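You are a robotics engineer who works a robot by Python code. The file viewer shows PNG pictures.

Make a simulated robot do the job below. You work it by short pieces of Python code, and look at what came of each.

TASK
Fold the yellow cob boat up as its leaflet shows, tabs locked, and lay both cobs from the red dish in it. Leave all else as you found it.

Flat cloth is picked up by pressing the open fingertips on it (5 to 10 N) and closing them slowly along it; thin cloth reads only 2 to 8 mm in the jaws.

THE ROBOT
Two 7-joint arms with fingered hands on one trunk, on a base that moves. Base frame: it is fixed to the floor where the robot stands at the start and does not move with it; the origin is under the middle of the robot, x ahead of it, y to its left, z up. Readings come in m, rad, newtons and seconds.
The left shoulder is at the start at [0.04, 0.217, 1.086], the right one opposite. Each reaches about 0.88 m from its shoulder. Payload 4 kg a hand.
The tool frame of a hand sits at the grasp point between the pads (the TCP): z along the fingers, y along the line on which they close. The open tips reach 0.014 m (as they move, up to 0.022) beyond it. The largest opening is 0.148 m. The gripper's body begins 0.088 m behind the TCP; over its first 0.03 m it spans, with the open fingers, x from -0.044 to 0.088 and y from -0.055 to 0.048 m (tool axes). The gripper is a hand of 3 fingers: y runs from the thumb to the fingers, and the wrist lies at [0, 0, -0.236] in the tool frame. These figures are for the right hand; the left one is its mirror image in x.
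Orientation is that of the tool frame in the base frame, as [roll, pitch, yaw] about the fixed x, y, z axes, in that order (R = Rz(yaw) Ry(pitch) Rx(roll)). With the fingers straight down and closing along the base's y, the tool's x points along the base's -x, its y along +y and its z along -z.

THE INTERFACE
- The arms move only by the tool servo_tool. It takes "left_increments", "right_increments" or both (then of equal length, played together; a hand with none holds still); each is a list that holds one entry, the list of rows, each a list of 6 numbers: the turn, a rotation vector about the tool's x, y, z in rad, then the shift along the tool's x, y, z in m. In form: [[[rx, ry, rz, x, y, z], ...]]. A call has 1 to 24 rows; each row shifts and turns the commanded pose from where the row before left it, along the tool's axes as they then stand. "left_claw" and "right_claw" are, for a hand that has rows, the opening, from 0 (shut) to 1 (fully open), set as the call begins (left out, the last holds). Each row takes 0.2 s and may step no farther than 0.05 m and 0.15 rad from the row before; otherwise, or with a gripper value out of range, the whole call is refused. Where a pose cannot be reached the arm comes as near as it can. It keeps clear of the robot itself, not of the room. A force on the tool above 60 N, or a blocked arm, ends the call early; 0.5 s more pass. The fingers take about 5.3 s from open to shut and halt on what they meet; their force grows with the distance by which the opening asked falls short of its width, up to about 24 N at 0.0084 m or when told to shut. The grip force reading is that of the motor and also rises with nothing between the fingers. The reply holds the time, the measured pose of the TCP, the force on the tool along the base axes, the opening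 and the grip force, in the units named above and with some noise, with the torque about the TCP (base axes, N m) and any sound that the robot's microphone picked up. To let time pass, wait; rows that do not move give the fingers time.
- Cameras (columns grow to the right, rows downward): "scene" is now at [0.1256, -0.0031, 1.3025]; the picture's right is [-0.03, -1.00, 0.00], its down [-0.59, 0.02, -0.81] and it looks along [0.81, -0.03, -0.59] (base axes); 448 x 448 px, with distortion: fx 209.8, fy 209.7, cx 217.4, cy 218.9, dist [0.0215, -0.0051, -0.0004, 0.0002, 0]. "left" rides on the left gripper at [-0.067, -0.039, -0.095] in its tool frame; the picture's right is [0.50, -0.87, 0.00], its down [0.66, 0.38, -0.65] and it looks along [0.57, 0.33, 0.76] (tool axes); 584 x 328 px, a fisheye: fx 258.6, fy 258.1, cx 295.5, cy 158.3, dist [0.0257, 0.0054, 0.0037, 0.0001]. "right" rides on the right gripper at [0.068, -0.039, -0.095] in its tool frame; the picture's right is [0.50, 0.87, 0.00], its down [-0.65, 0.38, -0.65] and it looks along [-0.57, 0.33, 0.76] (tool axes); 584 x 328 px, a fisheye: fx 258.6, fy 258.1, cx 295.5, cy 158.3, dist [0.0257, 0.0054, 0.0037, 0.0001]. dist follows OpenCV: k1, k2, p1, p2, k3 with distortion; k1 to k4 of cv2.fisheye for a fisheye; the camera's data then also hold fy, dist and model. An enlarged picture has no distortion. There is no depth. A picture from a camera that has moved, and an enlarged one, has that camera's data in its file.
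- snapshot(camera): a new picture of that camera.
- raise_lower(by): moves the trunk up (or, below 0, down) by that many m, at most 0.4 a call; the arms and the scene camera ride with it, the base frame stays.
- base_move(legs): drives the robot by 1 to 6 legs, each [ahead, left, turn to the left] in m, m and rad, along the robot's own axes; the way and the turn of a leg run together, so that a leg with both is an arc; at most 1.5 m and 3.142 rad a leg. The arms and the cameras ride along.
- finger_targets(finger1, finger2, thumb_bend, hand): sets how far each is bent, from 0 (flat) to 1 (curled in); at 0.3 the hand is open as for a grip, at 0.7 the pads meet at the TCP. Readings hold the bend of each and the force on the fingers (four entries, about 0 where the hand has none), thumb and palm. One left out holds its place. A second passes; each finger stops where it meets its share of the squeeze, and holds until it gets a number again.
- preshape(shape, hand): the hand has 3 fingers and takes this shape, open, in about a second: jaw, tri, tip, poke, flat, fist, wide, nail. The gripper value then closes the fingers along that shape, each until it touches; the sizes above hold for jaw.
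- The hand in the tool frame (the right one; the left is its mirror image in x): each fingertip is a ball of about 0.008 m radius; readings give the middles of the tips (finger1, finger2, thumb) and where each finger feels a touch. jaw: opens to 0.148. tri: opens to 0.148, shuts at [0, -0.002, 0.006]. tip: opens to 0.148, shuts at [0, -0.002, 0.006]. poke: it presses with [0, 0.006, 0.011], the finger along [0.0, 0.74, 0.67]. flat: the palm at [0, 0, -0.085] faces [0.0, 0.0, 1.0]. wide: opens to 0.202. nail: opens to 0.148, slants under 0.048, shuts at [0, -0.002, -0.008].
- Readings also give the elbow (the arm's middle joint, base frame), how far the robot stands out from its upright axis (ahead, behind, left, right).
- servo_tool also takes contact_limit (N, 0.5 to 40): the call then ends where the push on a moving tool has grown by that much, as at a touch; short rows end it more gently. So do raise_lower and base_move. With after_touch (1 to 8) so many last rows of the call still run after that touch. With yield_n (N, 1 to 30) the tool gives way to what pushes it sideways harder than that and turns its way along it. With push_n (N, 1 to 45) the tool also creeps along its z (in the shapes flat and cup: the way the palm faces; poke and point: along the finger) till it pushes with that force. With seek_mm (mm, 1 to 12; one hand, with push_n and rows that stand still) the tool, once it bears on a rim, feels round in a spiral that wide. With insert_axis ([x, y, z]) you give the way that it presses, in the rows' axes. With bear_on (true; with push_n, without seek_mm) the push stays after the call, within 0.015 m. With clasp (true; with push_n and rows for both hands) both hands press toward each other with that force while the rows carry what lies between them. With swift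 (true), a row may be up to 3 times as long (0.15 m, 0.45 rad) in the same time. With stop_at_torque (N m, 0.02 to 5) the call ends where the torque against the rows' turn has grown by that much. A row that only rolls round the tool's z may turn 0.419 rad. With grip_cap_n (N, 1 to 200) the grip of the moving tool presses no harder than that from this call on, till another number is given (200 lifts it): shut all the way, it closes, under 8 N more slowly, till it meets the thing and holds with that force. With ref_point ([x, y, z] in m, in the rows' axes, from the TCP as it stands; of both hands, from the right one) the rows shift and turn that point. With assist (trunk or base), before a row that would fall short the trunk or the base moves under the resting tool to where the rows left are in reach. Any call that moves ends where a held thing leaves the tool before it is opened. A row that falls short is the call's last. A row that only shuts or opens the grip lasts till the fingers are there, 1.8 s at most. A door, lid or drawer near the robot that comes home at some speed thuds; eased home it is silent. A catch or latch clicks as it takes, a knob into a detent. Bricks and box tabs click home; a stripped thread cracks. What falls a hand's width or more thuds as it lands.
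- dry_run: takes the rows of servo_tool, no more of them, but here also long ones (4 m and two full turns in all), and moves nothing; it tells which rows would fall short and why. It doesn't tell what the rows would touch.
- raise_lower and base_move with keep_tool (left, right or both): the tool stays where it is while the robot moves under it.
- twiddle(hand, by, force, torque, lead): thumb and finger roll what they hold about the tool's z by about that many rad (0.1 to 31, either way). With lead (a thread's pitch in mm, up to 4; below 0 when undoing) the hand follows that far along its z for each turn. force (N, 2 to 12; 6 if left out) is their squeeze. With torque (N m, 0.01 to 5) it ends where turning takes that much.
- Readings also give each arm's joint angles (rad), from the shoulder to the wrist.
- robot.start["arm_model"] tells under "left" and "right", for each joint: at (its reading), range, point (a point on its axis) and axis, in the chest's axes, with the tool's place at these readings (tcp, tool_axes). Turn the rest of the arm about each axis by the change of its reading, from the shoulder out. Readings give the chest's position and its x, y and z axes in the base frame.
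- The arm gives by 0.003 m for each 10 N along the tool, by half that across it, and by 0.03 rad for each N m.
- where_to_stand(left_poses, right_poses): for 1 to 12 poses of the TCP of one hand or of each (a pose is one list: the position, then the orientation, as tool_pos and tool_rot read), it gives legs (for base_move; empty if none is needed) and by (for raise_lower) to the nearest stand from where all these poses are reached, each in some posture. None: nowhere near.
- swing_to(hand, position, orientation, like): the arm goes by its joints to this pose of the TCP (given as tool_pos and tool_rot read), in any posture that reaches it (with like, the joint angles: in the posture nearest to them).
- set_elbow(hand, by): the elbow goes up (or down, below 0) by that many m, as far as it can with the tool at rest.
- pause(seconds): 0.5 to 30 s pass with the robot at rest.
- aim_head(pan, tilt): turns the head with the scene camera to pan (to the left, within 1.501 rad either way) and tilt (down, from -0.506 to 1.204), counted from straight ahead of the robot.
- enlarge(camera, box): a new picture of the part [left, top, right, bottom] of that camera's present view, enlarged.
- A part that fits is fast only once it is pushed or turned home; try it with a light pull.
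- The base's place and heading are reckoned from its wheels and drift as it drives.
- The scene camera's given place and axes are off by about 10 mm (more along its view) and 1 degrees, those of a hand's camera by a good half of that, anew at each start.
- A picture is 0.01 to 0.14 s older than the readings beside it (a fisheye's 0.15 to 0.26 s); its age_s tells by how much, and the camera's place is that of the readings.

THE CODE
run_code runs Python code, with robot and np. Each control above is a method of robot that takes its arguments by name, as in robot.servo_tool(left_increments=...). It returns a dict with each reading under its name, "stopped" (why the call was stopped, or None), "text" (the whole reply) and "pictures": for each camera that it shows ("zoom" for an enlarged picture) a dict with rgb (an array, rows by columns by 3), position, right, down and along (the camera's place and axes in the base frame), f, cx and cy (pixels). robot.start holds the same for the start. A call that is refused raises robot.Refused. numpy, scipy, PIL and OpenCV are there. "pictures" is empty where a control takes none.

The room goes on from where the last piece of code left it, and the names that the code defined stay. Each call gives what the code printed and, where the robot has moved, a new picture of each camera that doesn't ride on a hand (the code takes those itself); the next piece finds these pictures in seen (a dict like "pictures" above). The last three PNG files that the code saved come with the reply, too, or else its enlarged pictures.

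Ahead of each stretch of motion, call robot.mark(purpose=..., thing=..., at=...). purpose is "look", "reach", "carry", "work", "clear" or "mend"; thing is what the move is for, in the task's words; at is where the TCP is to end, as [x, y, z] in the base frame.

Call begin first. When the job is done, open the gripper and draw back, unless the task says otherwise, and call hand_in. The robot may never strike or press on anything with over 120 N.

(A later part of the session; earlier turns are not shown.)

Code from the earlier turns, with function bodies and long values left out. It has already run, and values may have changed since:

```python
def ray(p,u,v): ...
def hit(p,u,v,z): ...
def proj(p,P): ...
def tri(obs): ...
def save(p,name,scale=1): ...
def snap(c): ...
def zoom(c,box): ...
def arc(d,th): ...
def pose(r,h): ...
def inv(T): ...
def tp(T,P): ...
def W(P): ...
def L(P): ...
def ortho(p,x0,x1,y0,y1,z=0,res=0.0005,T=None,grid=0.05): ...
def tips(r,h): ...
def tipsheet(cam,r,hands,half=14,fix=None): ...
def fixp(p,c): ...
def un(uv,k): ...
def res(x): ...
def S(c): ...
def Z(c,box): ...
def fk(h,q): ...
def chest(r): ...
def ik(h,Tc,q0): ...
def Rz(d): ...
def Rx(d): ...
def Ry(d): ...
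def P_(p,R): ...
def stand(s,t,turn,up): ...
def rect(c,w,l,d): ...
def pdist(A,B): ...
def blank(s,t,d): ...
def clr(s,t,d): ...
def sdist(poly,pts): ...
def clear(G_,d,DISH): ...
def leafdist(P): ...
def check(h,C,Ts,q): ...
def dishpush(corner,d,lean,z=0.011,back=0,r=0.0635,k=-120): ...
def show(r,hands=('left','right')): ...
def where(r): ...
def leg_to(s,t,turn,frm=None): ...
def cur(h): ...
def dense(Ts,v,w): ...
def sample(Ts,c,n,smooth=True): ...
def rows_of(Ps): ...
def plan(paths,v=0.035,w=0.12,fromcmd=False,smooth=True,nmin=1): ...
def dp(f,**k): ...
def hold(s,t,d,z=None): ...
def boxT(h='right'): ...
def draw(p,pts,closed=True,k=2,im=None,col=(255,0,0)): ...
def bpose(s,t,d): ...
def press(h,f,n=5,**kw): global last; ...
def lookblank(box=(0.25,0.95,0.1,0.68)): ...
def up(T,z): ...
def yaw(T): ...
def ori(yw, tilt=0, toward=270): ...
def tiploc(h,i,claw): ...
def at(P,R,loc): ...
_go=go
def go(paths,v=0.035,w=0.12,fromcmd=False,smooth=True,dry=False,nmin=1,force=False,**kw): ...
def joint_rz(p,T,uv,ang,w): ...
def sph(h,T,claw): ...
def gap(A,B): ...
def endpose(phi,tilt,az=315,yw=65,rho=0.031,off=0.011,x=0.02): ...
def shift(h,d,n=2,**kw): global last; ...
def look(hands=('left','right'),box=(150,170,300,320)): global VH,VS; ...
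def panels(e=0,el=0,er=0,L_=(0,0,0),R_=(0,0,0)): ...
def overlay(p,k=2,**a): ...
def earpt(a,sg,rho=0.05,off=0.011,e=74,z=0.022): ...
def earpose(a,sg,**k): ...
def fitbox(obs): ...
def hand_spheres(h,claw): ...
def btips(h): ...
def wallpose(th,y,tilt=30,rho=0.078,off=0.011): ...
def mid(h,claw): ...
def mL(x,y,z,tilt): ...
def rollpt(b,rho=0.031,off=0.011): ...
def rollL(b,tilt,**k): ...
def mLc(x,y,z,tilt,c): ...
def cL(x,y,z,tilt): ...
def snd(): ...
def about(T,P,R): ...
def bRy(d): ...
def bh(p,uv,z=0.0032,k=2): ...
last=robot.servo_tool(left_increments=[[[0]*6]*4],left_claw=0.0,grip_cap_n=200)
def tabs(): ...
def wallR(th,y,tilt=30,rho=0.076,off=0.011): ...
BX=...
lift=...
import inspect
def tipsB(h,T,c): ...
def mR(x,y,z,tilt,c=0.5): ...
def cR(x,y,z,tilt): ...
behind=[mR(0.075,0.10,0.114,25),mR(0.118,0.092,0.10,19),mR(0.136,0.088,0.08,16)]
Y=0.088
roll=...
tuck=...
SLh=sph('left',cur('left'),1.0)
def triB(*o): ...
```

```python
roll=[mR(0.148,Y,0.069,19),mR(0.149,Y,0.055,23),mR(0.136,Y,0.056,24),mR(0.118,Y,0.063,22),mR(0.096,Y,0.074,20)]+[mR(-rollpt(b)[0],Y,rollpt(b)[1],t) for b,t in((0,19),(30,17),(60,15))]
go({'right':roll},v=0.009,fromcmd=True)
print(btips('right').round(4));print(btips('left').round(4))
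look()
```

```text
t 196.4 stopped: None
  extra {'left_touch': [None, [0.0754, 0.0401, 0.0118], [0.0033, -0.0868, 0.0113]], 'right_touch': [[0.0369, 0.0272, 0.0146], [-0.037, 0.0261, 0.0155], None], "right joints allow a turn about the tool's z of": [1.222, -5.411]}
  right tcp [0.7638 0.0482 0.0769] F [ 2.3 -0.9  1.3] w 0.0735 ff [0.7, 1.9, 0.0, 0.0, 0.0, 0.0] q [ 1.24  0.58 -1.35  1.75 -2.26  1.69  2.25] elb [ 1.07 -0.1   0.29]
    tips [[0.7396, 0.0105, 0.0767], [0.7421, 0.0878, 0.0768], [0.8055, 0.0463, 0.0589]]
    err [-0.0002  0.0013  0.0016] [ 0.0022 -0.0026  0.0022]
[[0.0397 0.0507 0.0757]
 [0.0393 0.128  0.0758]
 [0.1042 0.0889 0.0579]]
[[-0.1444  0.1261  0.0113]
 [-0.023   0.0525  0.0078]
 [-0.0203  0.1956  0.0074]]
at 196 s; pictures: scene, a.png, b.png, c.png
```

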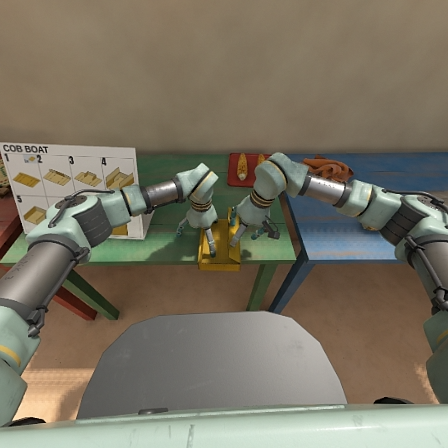

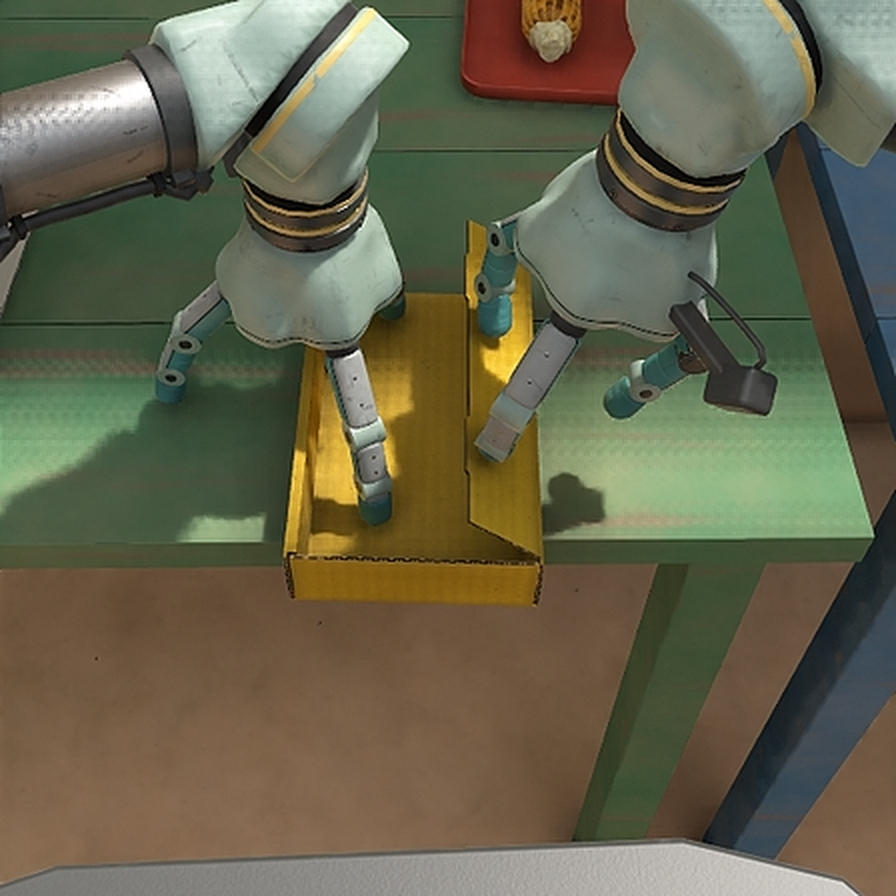

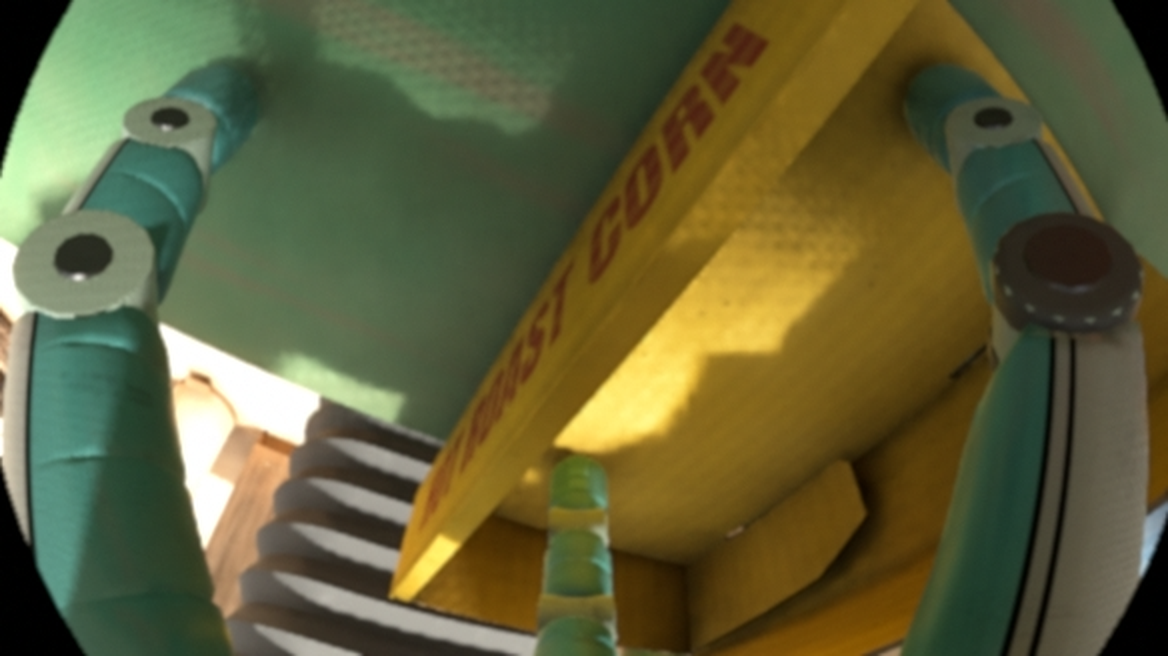

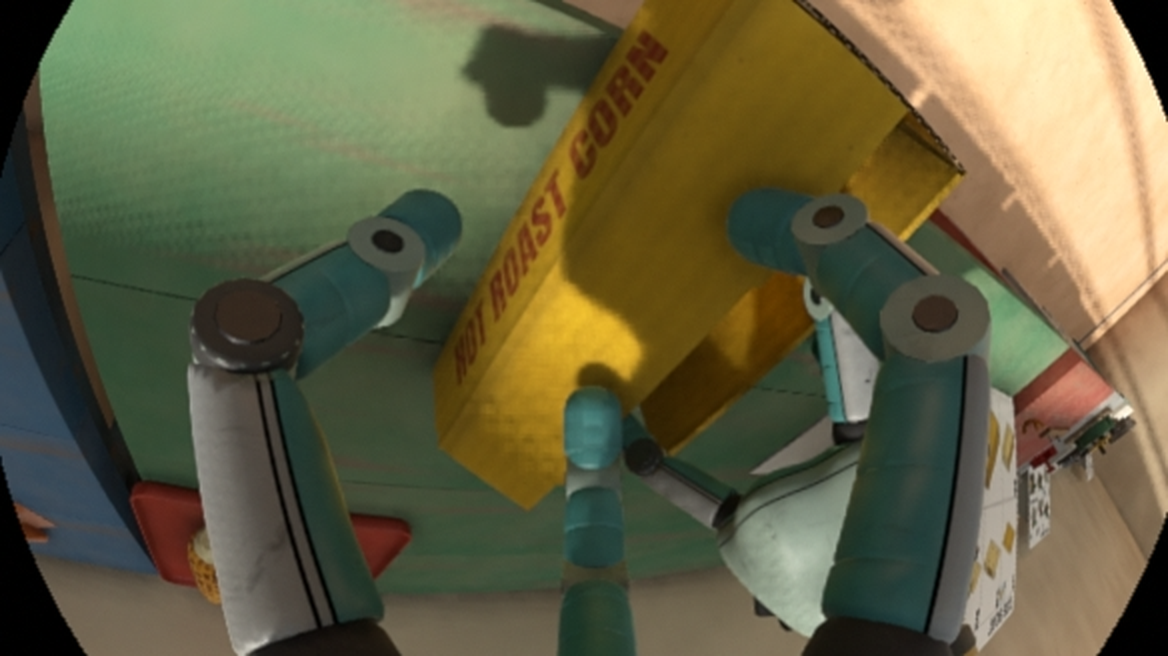

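```python
robot.mark(purpose='work',thing='right flap of the yellow cob boat',at=W(tuck[-1][:3,3]).tolist())
go({'right':tuck},v=0.005,fromcmd=True,claw={'right':0.33})
print(btips('right').round(4));print(btips('left').round(4));show(last,['left'])
look()
```

```text
t 199.2 stopped: None
  extra {'left_touch': [None, [0.0746, 0.04, 0.012], [0.0024, -0.085, 0.0119]], 'right_touch': [[0.0283, 0.011, 0.0145], [-0.0283, 0.0115, 0.0152], None], "right joints allow a turn about the tool's z of": [1.047, -5.411]}
  right tcp [0.745  0.0598 0.0364] F [-1.1  0.6  3.5] w 0.0484 ff [1.6, 1.4, 0.0, 0.0, 0.0, 0.1] q [ 1.25  0.45 -1.45  1.6  -2.34  1.72  2.25] elb [ 1.02 -0.08  0.28]
    tips [[0.7272, 0.0345, 0.0335], [0.7303, 0.0865, 0.0334], [0.776, 0.0586, 0.0262]]
    err [-0.0011  0.0002  0.0007] [0.     0.0006 0.0029]
[[0.0263 0.0742 0.0325]
 [0.0276 0.1263 0.0324]
 [0.0742 0.1001 0.0252]]
[[-0.1444  0.1264  0.0116]
 [-0.0232  0.0525  0.0081]
 [-0.02    0.1942  0.0069]]
t 199.2 stopped: None
  extra {'left_touch': [None, [0.0746, 0.04, 0.012], [0.0024, -0.085, 0.0119]], 'right_touch': [[0.0283, 0.011, 0.0145], [-0.0283, 0.0115, 0.0152], None], "right joints allow a turn about the tool's z of": [1.047, -5.411]}
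  left tcp [0.64   0.0881 0.0157] F [-0.   1.5 14.2] w 0.1475 ff [0.0, 8.3, 0.0, 0.1, 5.4, 0.1] q [ 1.26  0.18 -1.5   1.28 -2.47  1.85 -0.11] elb [ 0.42 -0.07  0.28]
    tips [[0.5584, 0.0929, 0.0126], [0.6769, 0.0146, 0.0091], [0.6853, 0.1561, 0.0079]]
at 199 s; pictures: scene, a.png, b.png, c.png
```

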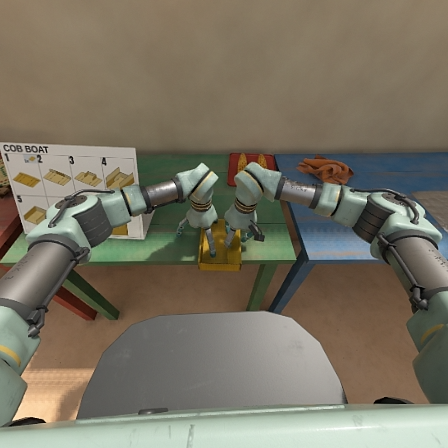

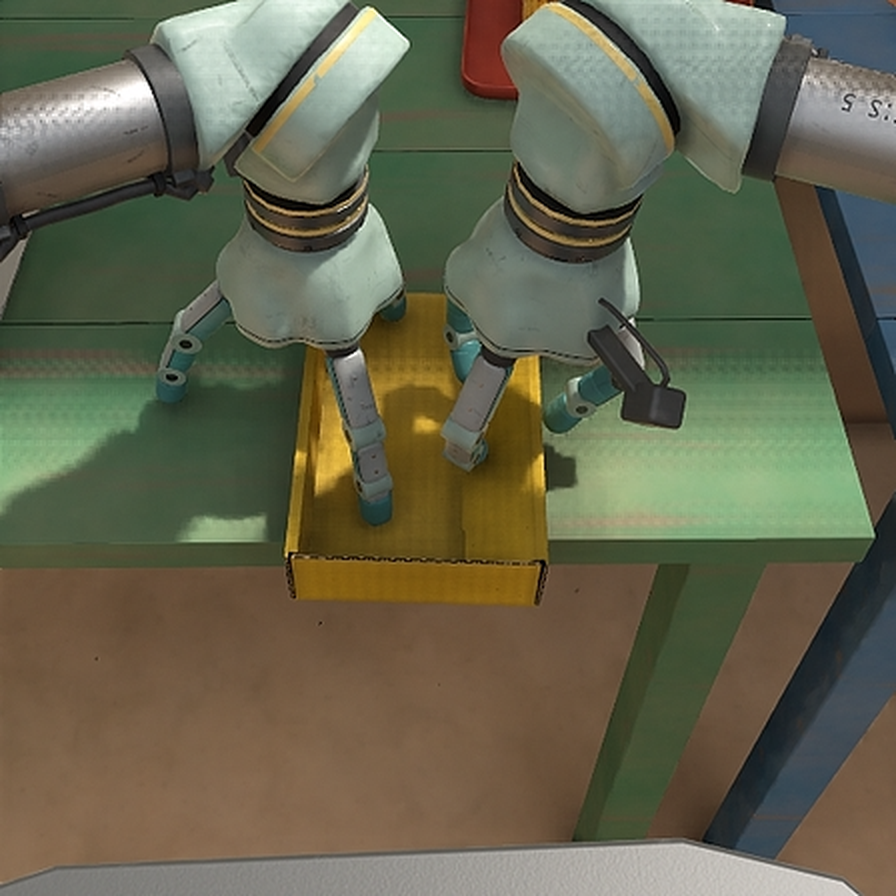

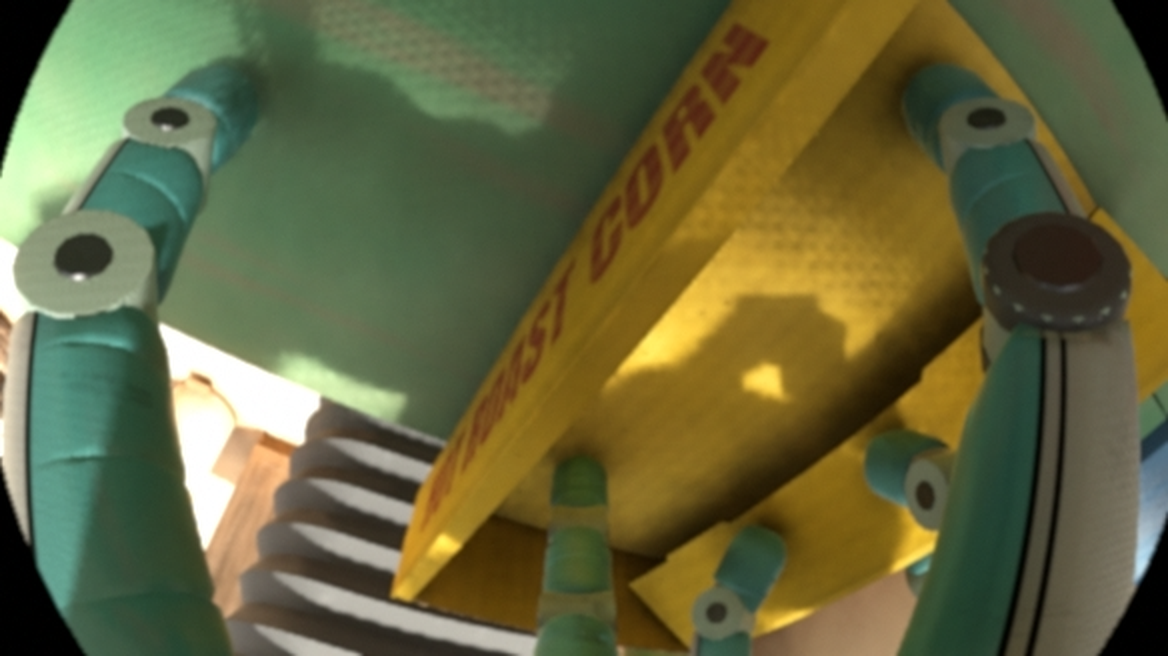

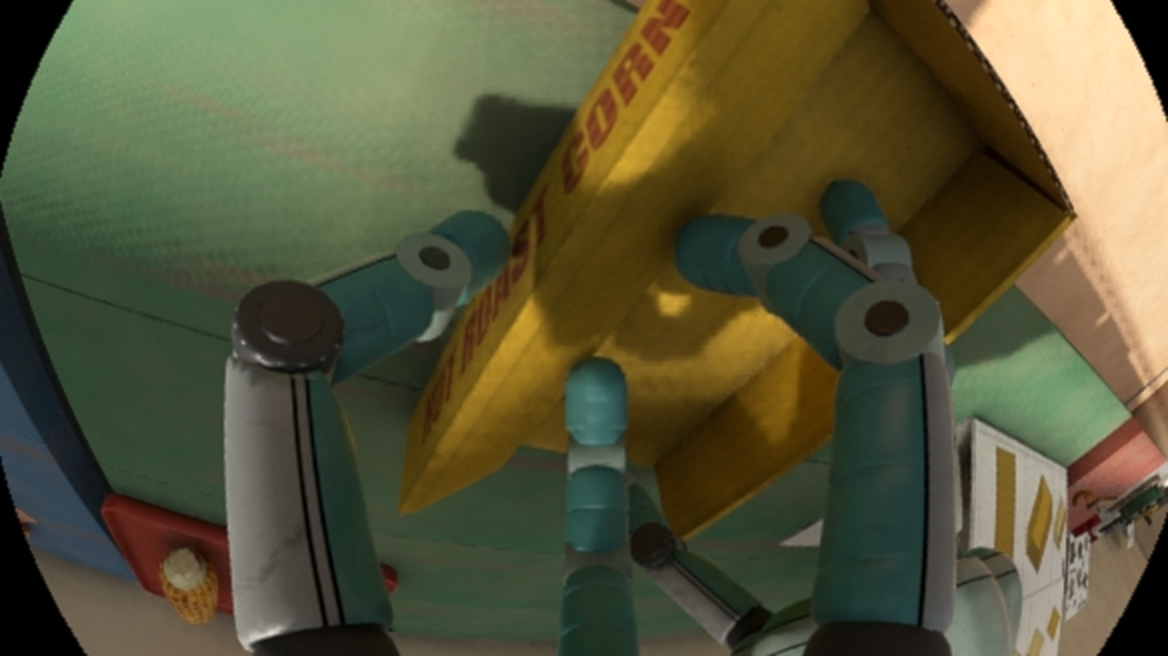

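```python
pin=[cR(0.046,0.1,0.020,6),cR(0.050,0.1,0.0135,5),cR(0.0555,0.1,0.0118,4.5),cR(0.0585,0.1,0.0118,4)]
robot.mark(purpose='work',thing='right tabs of the yellow cob boat',at=W(pin[-1][:3,3]).tolist())
go({'right':pin},v=0.0045,fromcmd=True,claw={'right':0.0},nmin=8,grip_cap_n=200)
print(btips('right').round(4));print(btips('left').round(4));print(snd())
look()
```

```text
t 201.6 stopped: None
  extra {'left_touch': [None, [0.075, 0.0393, 0.0117], [0.0017, -0.0845, 0.0118]], 'right_touch': [[0.0099, 0.005, 0.014], [-0.0105, 0.005, 0.0141], None], "right joints allow a turn about the tool's z of": [1.047, -5.411]}
  right tcp [0.7539 0.0598 0.0227] F [-9.4 -0.2  4.4] w 0.0185 ff [5.1, 4.8, 0.1, 0.0, 0.0, 0.1] q [ 1.25  0.44 -1.5   1.58 -2.37  1.73  2.24] elb [ 1.02 -0.08  0.28]
    tips [[0.7429, 0.0514, 0.0138], [0.7439, 0.0706, 0.0147], [0.7813, 0.0584, 0.0144]]
    err [-0.0068  0.0008  0.0039] [-0.0068 -0.0008 -0.0033]
[[0.0414 0.0917 0.0128]
 [0.0417 0.1109 0.0137]
 [0.0795 0.1001 0.0134]]
[[-0.1433  0.1241  0.0098]
 [-0.0218  0.0498  0.006 ]
 [-0.0178  0.1923  0.0065]]
[]
None
at 202 s; pictures: scene, a.png, b.png, c.png
```

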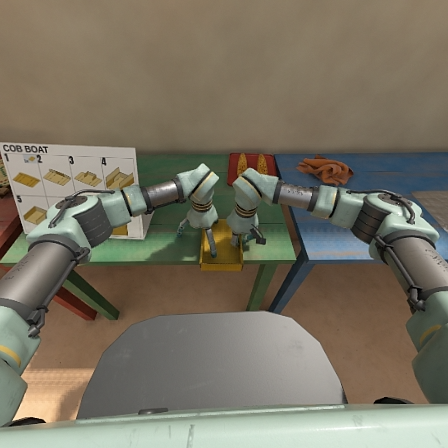

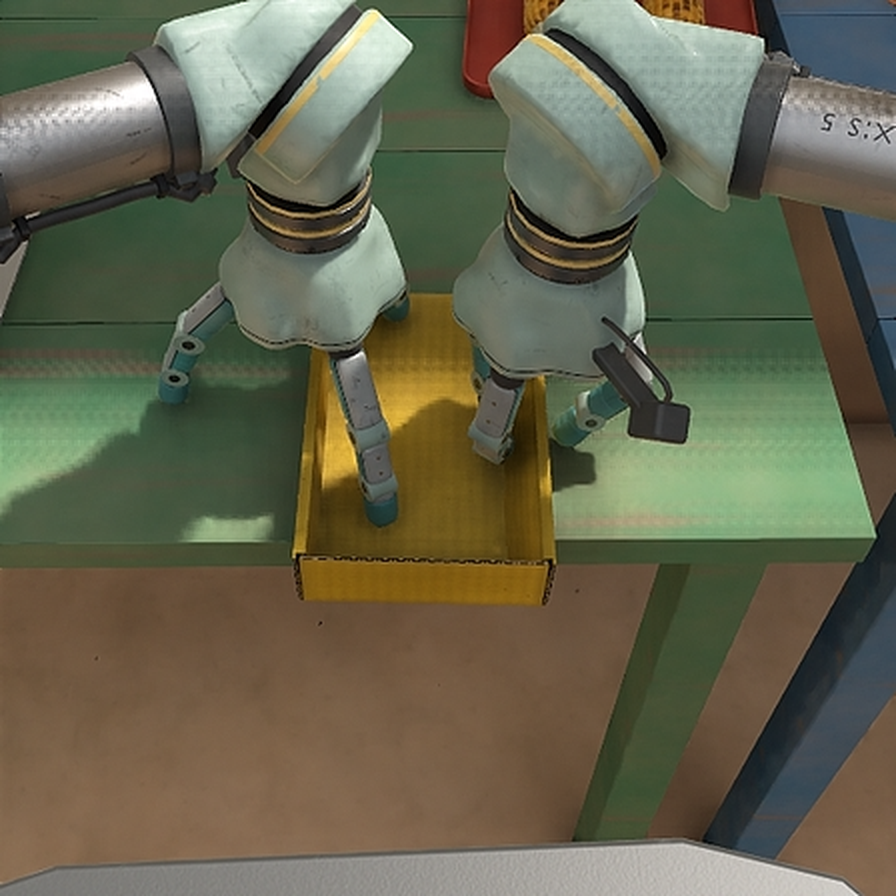

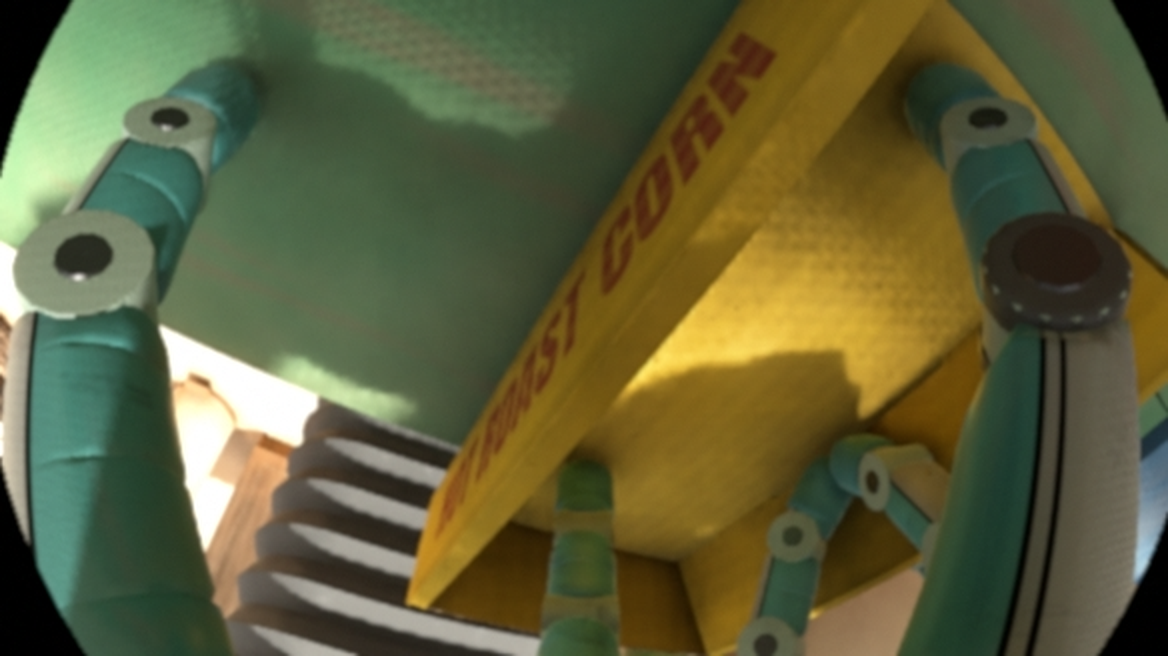

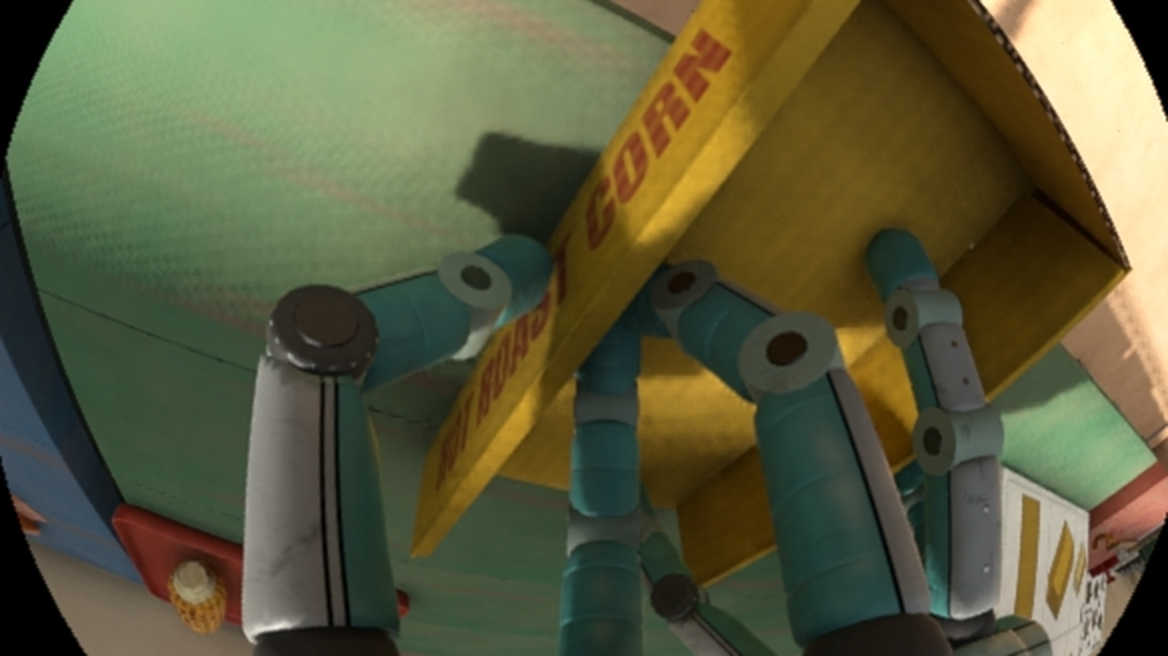

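```python
last=robot.servo_tool(right_increments=[[[0]*6]*4],right_claw=0.0,grip_cap_n=200);show(last,['right','left'])
print(btips('right').round(4));print(btips('left').round(4));print(snd());print(last['text'])
look()
```

```text
t 203.6 stopped: None
  extra {'left_mean force': [3.87, -2.68, 12.23], 'left_touch': [None, [0.0762, 0.0405, 0.0124], [0.0016, -0.0849, 0.0117]], 'right_mean force': [-4.16, 2.52, 1.3], 'right_touch': [None, None, [-0.0006, -0.0102, 0.003]], "right joints allow a turn about the tool's z of": [1.047, -5.411]}
  right tcp [0.7591 0.0592 0.0199] F [-4.  -0.5  1.1] w 0.0135 ff [0.0, 0.1, 0.0, 0.0, 15.4, 0.0] q [ 1.25  0.44 -1.5   1.58 -2.37  1.73  2.24] elb [ 1.02 -0.08  0.28]
    tips [[0.7582, 0.0552, 0.0155], [0.7588, 0.0644, 0.0142], [0.7754, 0.0589, 0.0168]]
  left tcp [0.6427 0.0866 0.0141] F [ 4.7  0.7 11.5] w 0.147 ff [0.0, 6.8, 0.0, 0.0, 5.6, 0.0] q [ 1.26  0.18 -1.5   1.29 -2.48  1.85 -0.1 ] elb [ 0.42 -0.08  0.28]
    tips [[0.5612, 0.0915, 0.0109], [0.679, 0.0134, 0.006], [0.6878, 0.1547, 0.0069]]
[[0.0566 0.0961 0.0145]
 [0.0569 0.1053 0.0132]
 [0.0736 0.1004 0.0158]]
[[-0.1416  0.125   0.0099]
 [-0.021   0.0514  0.005 ]
 [-0.0175  0.1928  0.0059]]
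[]
None
clock: 203.6
left_tool_pos: [1.6743, -0.6047, 0.8141]
left_tool_rot: [3.126, 0.03, -1.243]
left_ft_force: [4.2, -2.3, 11.5]
left_mean force: [3.87, -2.68, 12.23]
left_wrist_torque: [-0.44, -0.4, 0.22]
left_grip_width: 0.147
left_finger_force: 0.1
left_shape: jaw
left_bend: [0.3, 0.3, 0.3]
left_finger forces: [0.0, 6.8, 0.0, 0.0, 5.6, 0.0]
left_fingertips: [[-0.0704, 0.0411, 0.006], [0.071, 0.0407, 0.0066], [0.0, -0.0817, 0.0059]]
left_touch: [-, [0.0762, 0.0405, 0.0124], [0.0016, -0.0849, 0.0117]]
left_joint angles: [1.262, 0.183, -1.496, 1.286, -2.475, 1.85, -0.099]
left_elbow: [1.3978, -0.5976, 1.0834]
right_tool_pos: [1.7499, -0.6974, 0.8199]
right_tool_rot: [3.073, -0.003, -2.262]
right_ft_force: [-3.5, 2.0, 1.1]
right_mean force: [-4.16, 2.52, 1.3]
right_wrist_torque: [0.04, 0.04, 0.0]
right_grip_width: 0.0135
right_finger_force: 24.1
right_shape: jaw
right_bend: [0.72, 0.71, 0.63]
right_finger forces: [0.0, 0.1, 0.0, 0.0, 15.4, 0.0]
right_fingertips: [[0.004, 0.0005, 0.0045], [-0.0052, 0.0001, 0.0057], [-0.0003, -0.0164, 0.002]]
right_touch: [-, -, [-0.0006, -0.0102, 0.003]]
right_joint angles: [1.25, 0.438, -1.501, 1.578, -2.368, 1.733, 2.239]
right_elbow: [1.8696, -0.9643, 1.0818]
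right joints allow a turn about the tool's z of: [1.047, -5.411]
trunk travel left (down, up): [-0.36, 0.145]
robot x, y, heading: [1.3825, -1.0599, 0.947]
stands out: [0.644, 0.276, 0.321, 0.411]
chest position: [1.3805, -1.058, 1.1899]
chest axes: [[0.5861, 0.8103, -0.0037], [-0.8103, 0.5861, 0.0004], [0.0025, 0.0028, 1.0]]
head pan, tilt: [-0.051, 0.85]
at 204 s; pictures: scene, a.png, b.png, c.png
```

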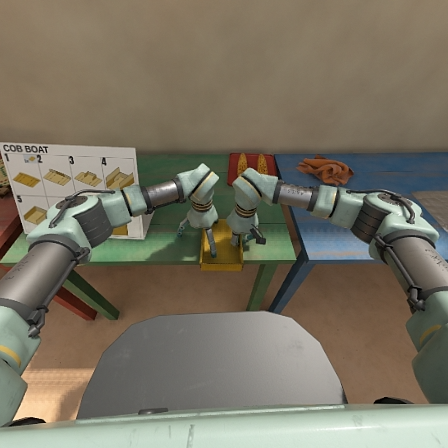

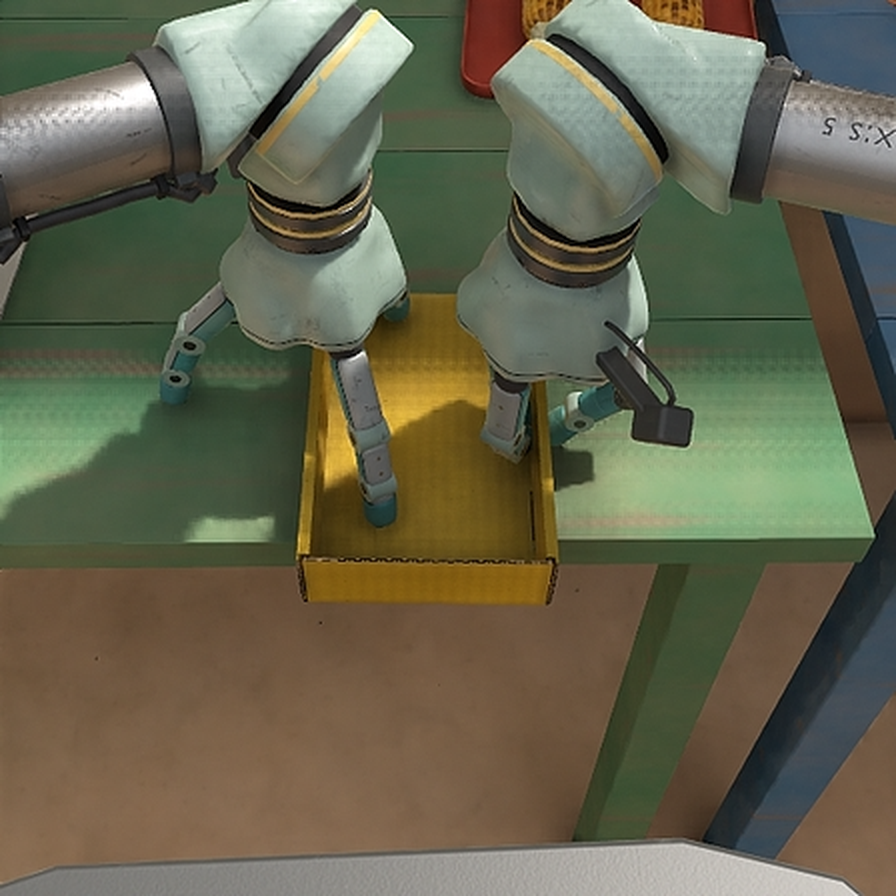

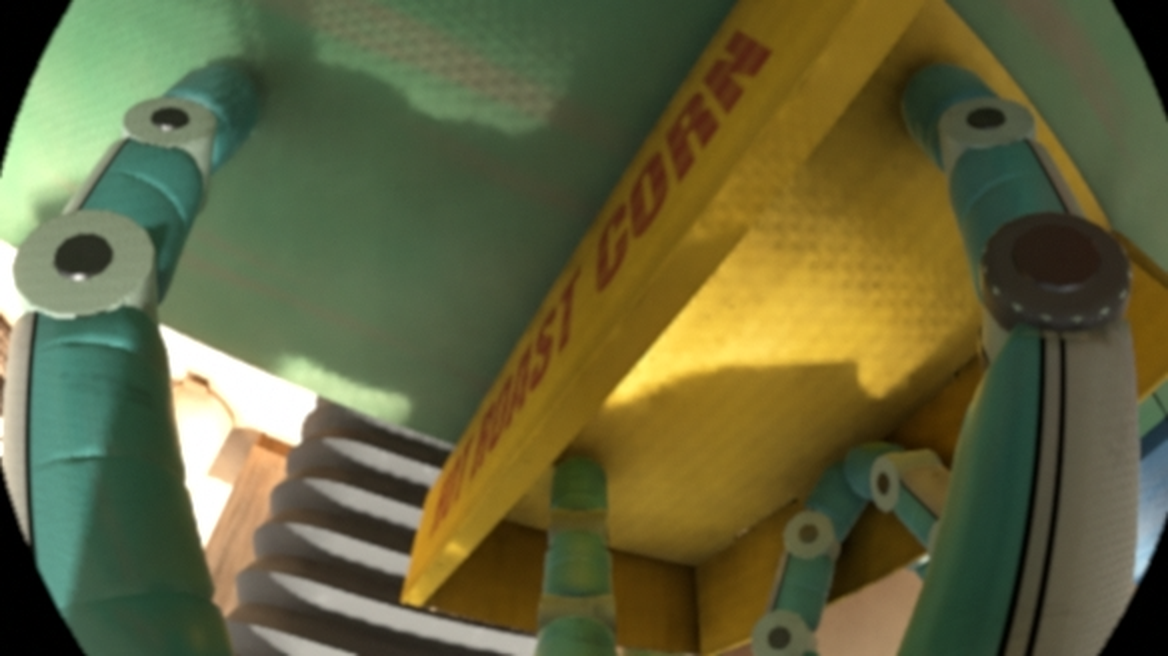

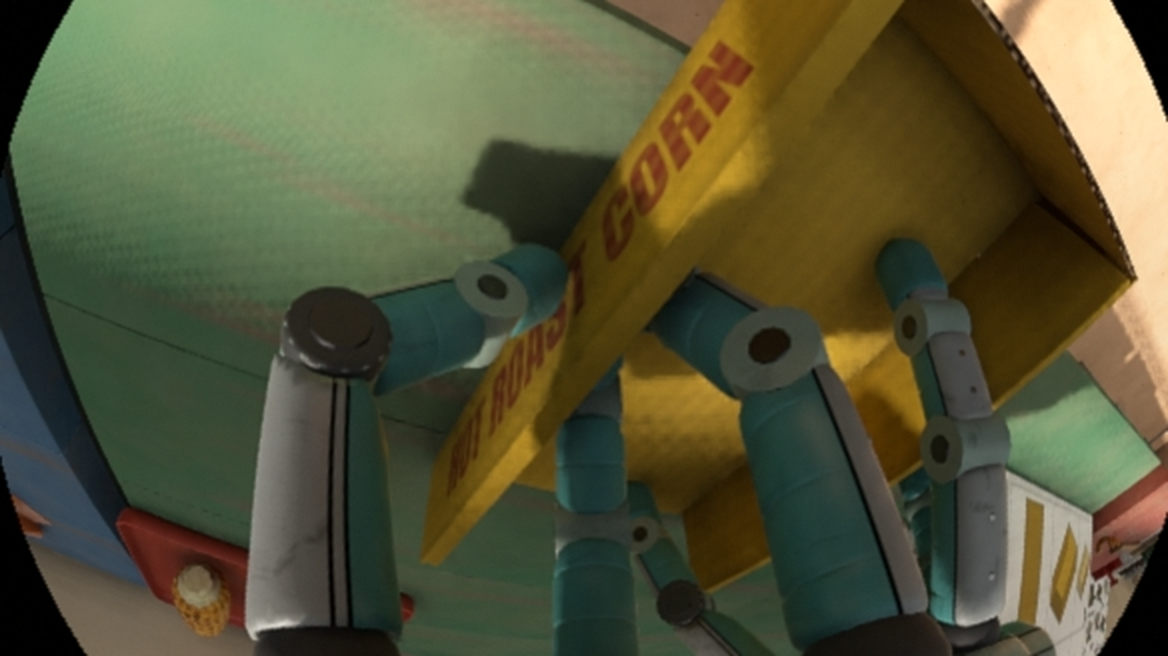

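```python
a=Z('scene',(215,222,261,268));save(a,'a.png',2)
b=Z('left',(330,225,440,295));save(b,'b.png',2)
c=Z('left',(430,100,570,230));save(c,'c.png',2)
```

```text
at 204 s; pictures: a.png, b.png, c.png
```

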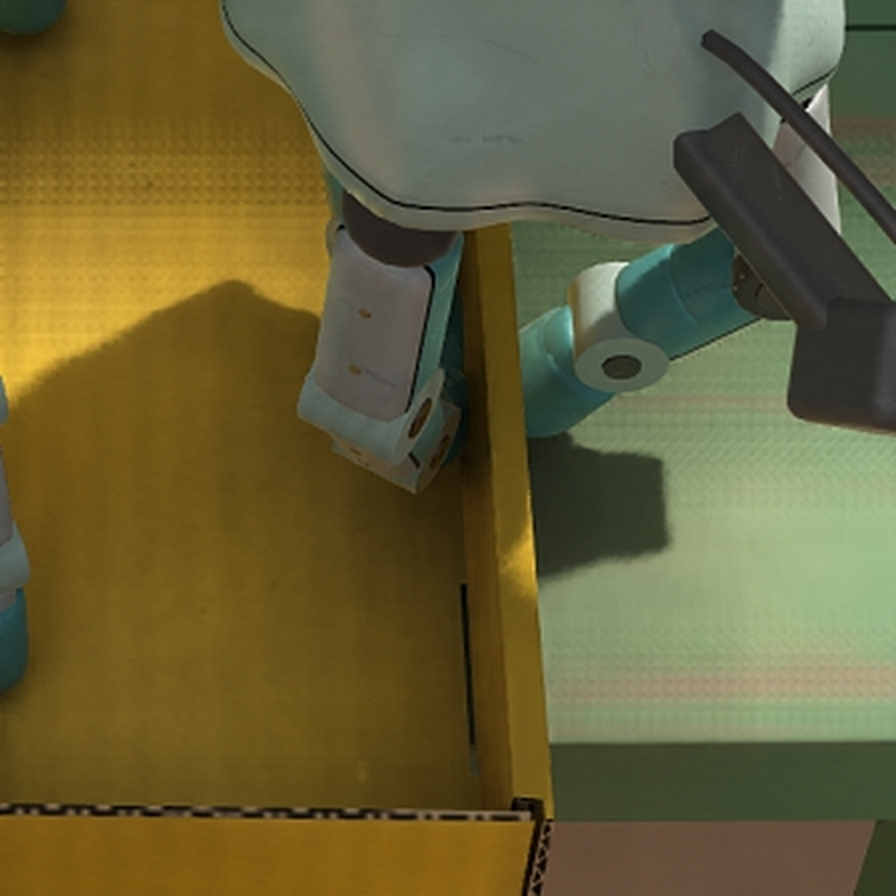

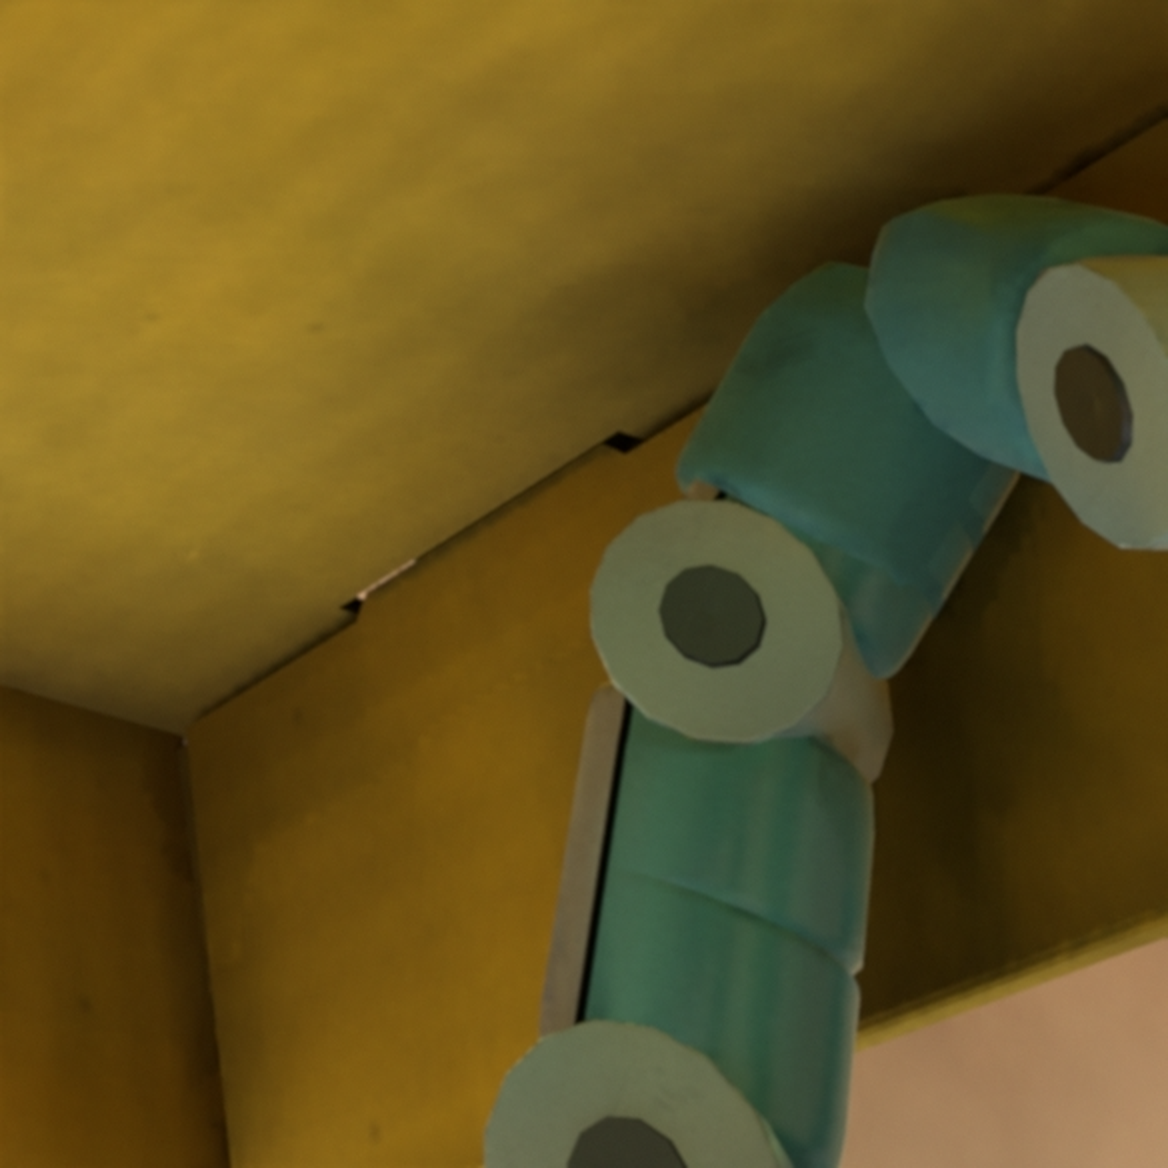

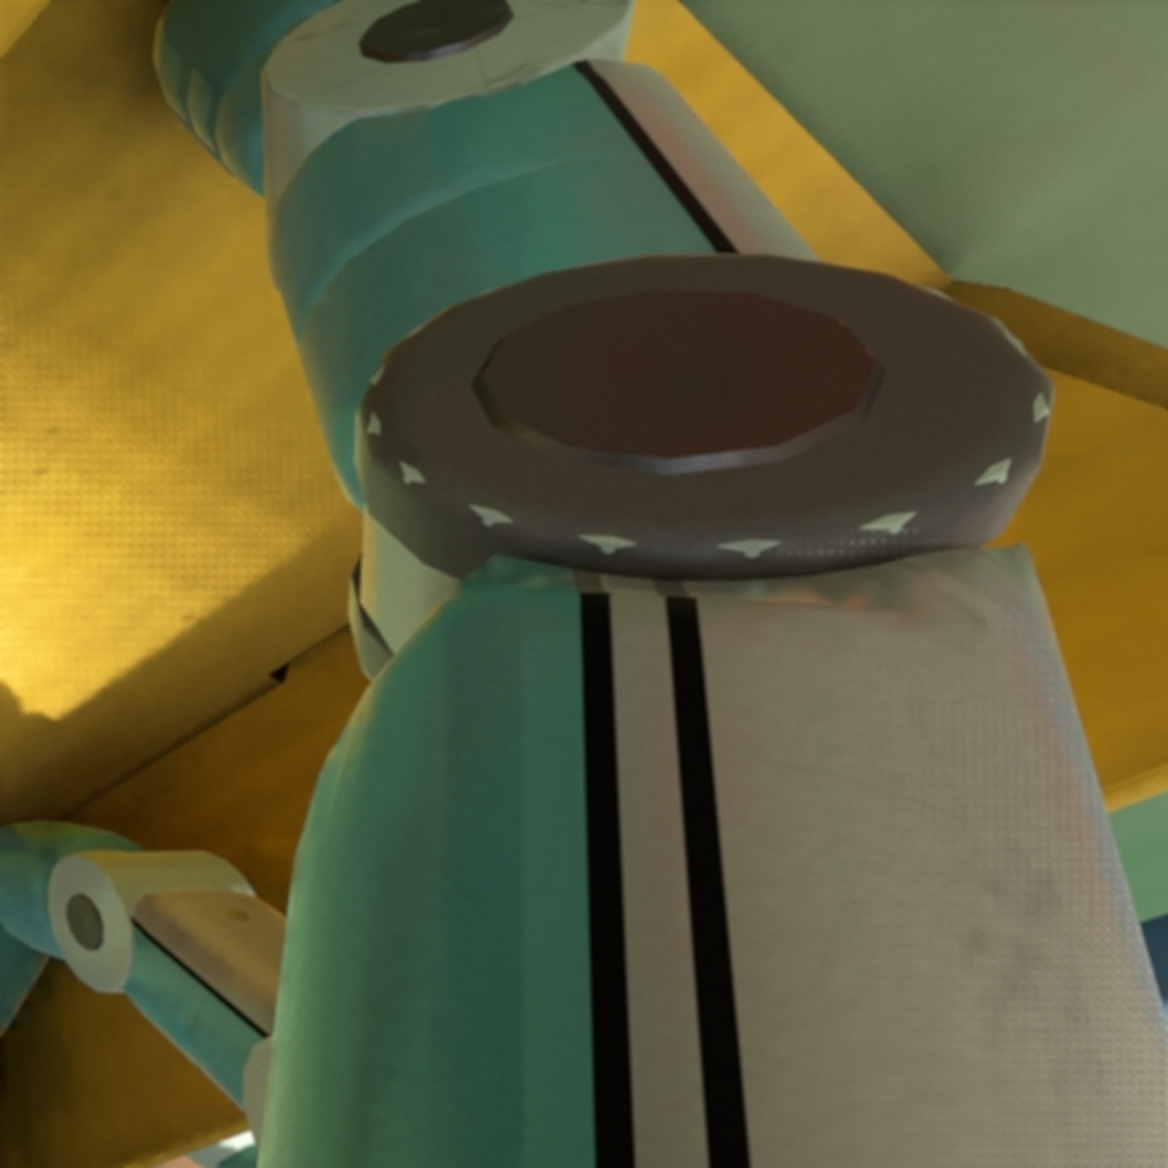

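```python
print(robot.start['text'][:1500])
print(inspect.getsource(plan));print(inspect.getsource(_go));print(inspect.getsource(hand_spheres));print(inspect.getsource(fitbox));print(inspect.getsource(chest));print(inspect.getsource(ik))
print([j['range'] for j in robot.start['arm_model']['right']['joints']] if 'joints' in robot.start['arm_model']['right'] else robot.start['arm_model']['right'].keys())
a=Z('scene',(0,130,140,270));save(a,'a.png',2)
```

```text
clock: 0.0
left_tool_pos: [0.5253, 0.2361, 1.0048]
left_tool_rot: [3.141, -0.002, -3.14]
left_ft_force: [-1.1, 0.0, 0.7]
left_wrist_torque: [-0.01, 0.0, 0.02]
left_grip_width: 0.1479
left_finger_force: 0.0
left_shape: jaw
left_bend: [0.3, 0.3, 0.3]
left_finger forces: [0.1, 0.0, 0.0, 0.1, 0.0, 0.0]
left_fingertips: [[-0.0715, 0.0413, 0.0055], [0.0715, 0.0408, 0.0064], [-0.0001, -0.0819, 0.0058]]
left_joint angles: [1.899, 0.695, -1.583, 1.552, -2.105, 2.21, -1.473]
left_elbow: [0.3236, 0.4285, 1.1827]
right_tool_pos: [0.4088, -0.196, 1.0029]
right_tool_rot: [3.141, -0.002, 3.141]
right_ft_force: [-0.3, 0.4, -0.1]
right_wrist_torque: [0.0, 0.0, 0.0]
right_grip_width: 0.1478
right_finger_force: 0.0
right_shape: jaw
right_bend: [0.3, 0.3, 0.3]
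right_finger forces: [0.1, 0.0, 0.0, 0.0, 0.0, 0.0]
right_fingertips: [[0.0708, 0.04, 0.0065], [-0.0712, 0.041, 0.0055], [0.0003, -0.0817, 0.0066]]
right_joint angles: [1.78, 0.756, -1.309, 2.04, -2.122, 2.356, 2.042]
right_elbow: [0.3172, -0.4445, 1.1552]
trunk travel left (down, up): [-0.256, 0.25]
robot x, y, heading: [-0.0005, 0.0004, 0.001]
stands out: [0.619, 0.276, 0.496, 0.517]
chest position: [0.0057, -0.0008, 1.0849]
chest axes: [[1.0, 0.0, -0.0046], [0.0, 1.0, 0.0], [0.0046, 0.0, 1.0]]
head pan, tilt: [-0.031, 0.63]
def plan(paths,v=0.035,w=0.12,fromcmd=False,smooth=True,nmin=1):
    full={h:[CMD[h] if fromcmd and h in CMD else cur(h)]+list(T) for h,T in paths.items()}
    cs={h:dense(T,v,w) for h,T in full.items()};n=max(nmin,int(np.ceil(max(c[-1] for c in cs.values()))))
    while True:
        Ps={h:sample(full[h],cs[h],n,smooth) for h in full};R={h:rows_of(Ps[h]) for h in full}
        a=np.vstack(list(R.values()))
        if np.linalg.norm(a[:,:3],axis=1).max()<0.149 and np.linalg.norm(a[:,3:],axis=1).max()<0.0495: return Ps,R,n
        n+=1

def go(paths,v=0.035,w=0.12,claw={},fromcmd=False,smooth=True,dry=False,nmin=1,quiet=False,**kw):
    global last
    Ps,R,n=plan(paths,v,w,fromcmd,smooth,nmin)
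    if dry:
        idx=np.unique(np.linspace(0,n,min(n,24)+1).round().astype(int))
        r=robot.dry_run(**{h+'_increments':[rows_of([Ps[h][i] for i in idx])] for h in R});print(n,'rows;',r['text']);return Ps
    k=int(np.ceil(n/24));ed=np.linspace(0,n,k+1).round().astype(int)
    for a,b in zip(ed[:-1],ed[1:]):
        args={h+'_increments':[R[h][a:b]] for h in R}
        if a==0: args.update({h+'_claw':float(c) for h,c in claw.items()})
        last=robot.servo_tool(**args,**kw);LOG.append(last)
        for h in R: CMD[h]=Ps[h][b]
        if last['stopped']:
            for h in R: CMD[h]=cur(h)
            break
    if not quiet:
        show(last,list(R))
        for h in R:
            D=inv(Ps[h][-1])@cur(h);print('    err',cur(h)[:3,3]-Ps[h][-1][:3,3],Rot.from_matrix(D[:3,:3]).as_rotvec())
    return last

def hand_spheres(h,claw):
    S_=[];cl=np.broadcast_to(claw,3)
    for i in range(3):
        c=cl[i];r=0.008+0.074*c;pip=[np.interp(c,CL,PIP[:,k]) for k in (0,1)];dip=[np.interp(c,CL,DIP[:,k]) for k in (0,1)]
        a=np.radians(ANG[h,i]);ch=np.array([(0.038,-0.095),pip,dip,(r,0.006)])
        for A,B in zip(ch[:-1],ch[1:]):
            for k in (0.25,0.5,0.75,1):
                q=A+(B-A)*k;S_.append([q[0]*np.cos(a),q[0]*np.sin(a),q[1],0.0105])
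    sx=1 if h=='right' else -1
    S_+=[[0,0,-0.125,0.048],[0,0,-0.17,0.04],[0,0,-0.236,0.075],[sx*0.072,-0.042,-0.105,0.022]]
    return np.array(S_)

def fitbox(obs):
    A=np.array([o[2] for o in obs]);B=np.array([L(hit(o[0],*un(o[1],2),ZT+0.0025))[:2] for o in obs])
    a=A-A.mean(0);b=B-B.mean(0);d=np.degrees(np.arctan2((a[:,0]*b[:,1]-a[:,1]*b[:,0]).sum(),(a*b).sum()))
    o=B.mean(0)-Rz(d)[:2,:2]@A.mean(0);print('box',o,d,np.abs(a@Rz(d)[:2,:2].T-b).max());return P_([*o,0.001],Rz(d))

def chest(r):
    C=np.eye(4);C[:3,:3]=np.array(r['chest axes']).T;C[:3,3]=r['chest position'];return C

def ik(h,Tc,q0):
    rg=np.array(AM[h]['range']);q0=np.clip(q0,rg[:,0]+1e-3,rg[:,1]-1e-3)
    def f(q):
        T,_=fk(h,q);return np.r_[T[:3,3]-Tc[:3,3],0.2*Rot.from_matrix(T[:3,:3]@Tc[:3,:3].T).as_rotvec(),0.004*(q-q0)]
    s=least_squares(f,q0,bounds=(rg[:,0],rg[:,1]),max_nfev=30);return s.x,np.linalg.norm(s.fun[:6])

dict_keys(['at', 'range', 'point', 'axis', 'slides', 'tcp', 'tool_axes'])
at 204 s; pictures: a.png
```

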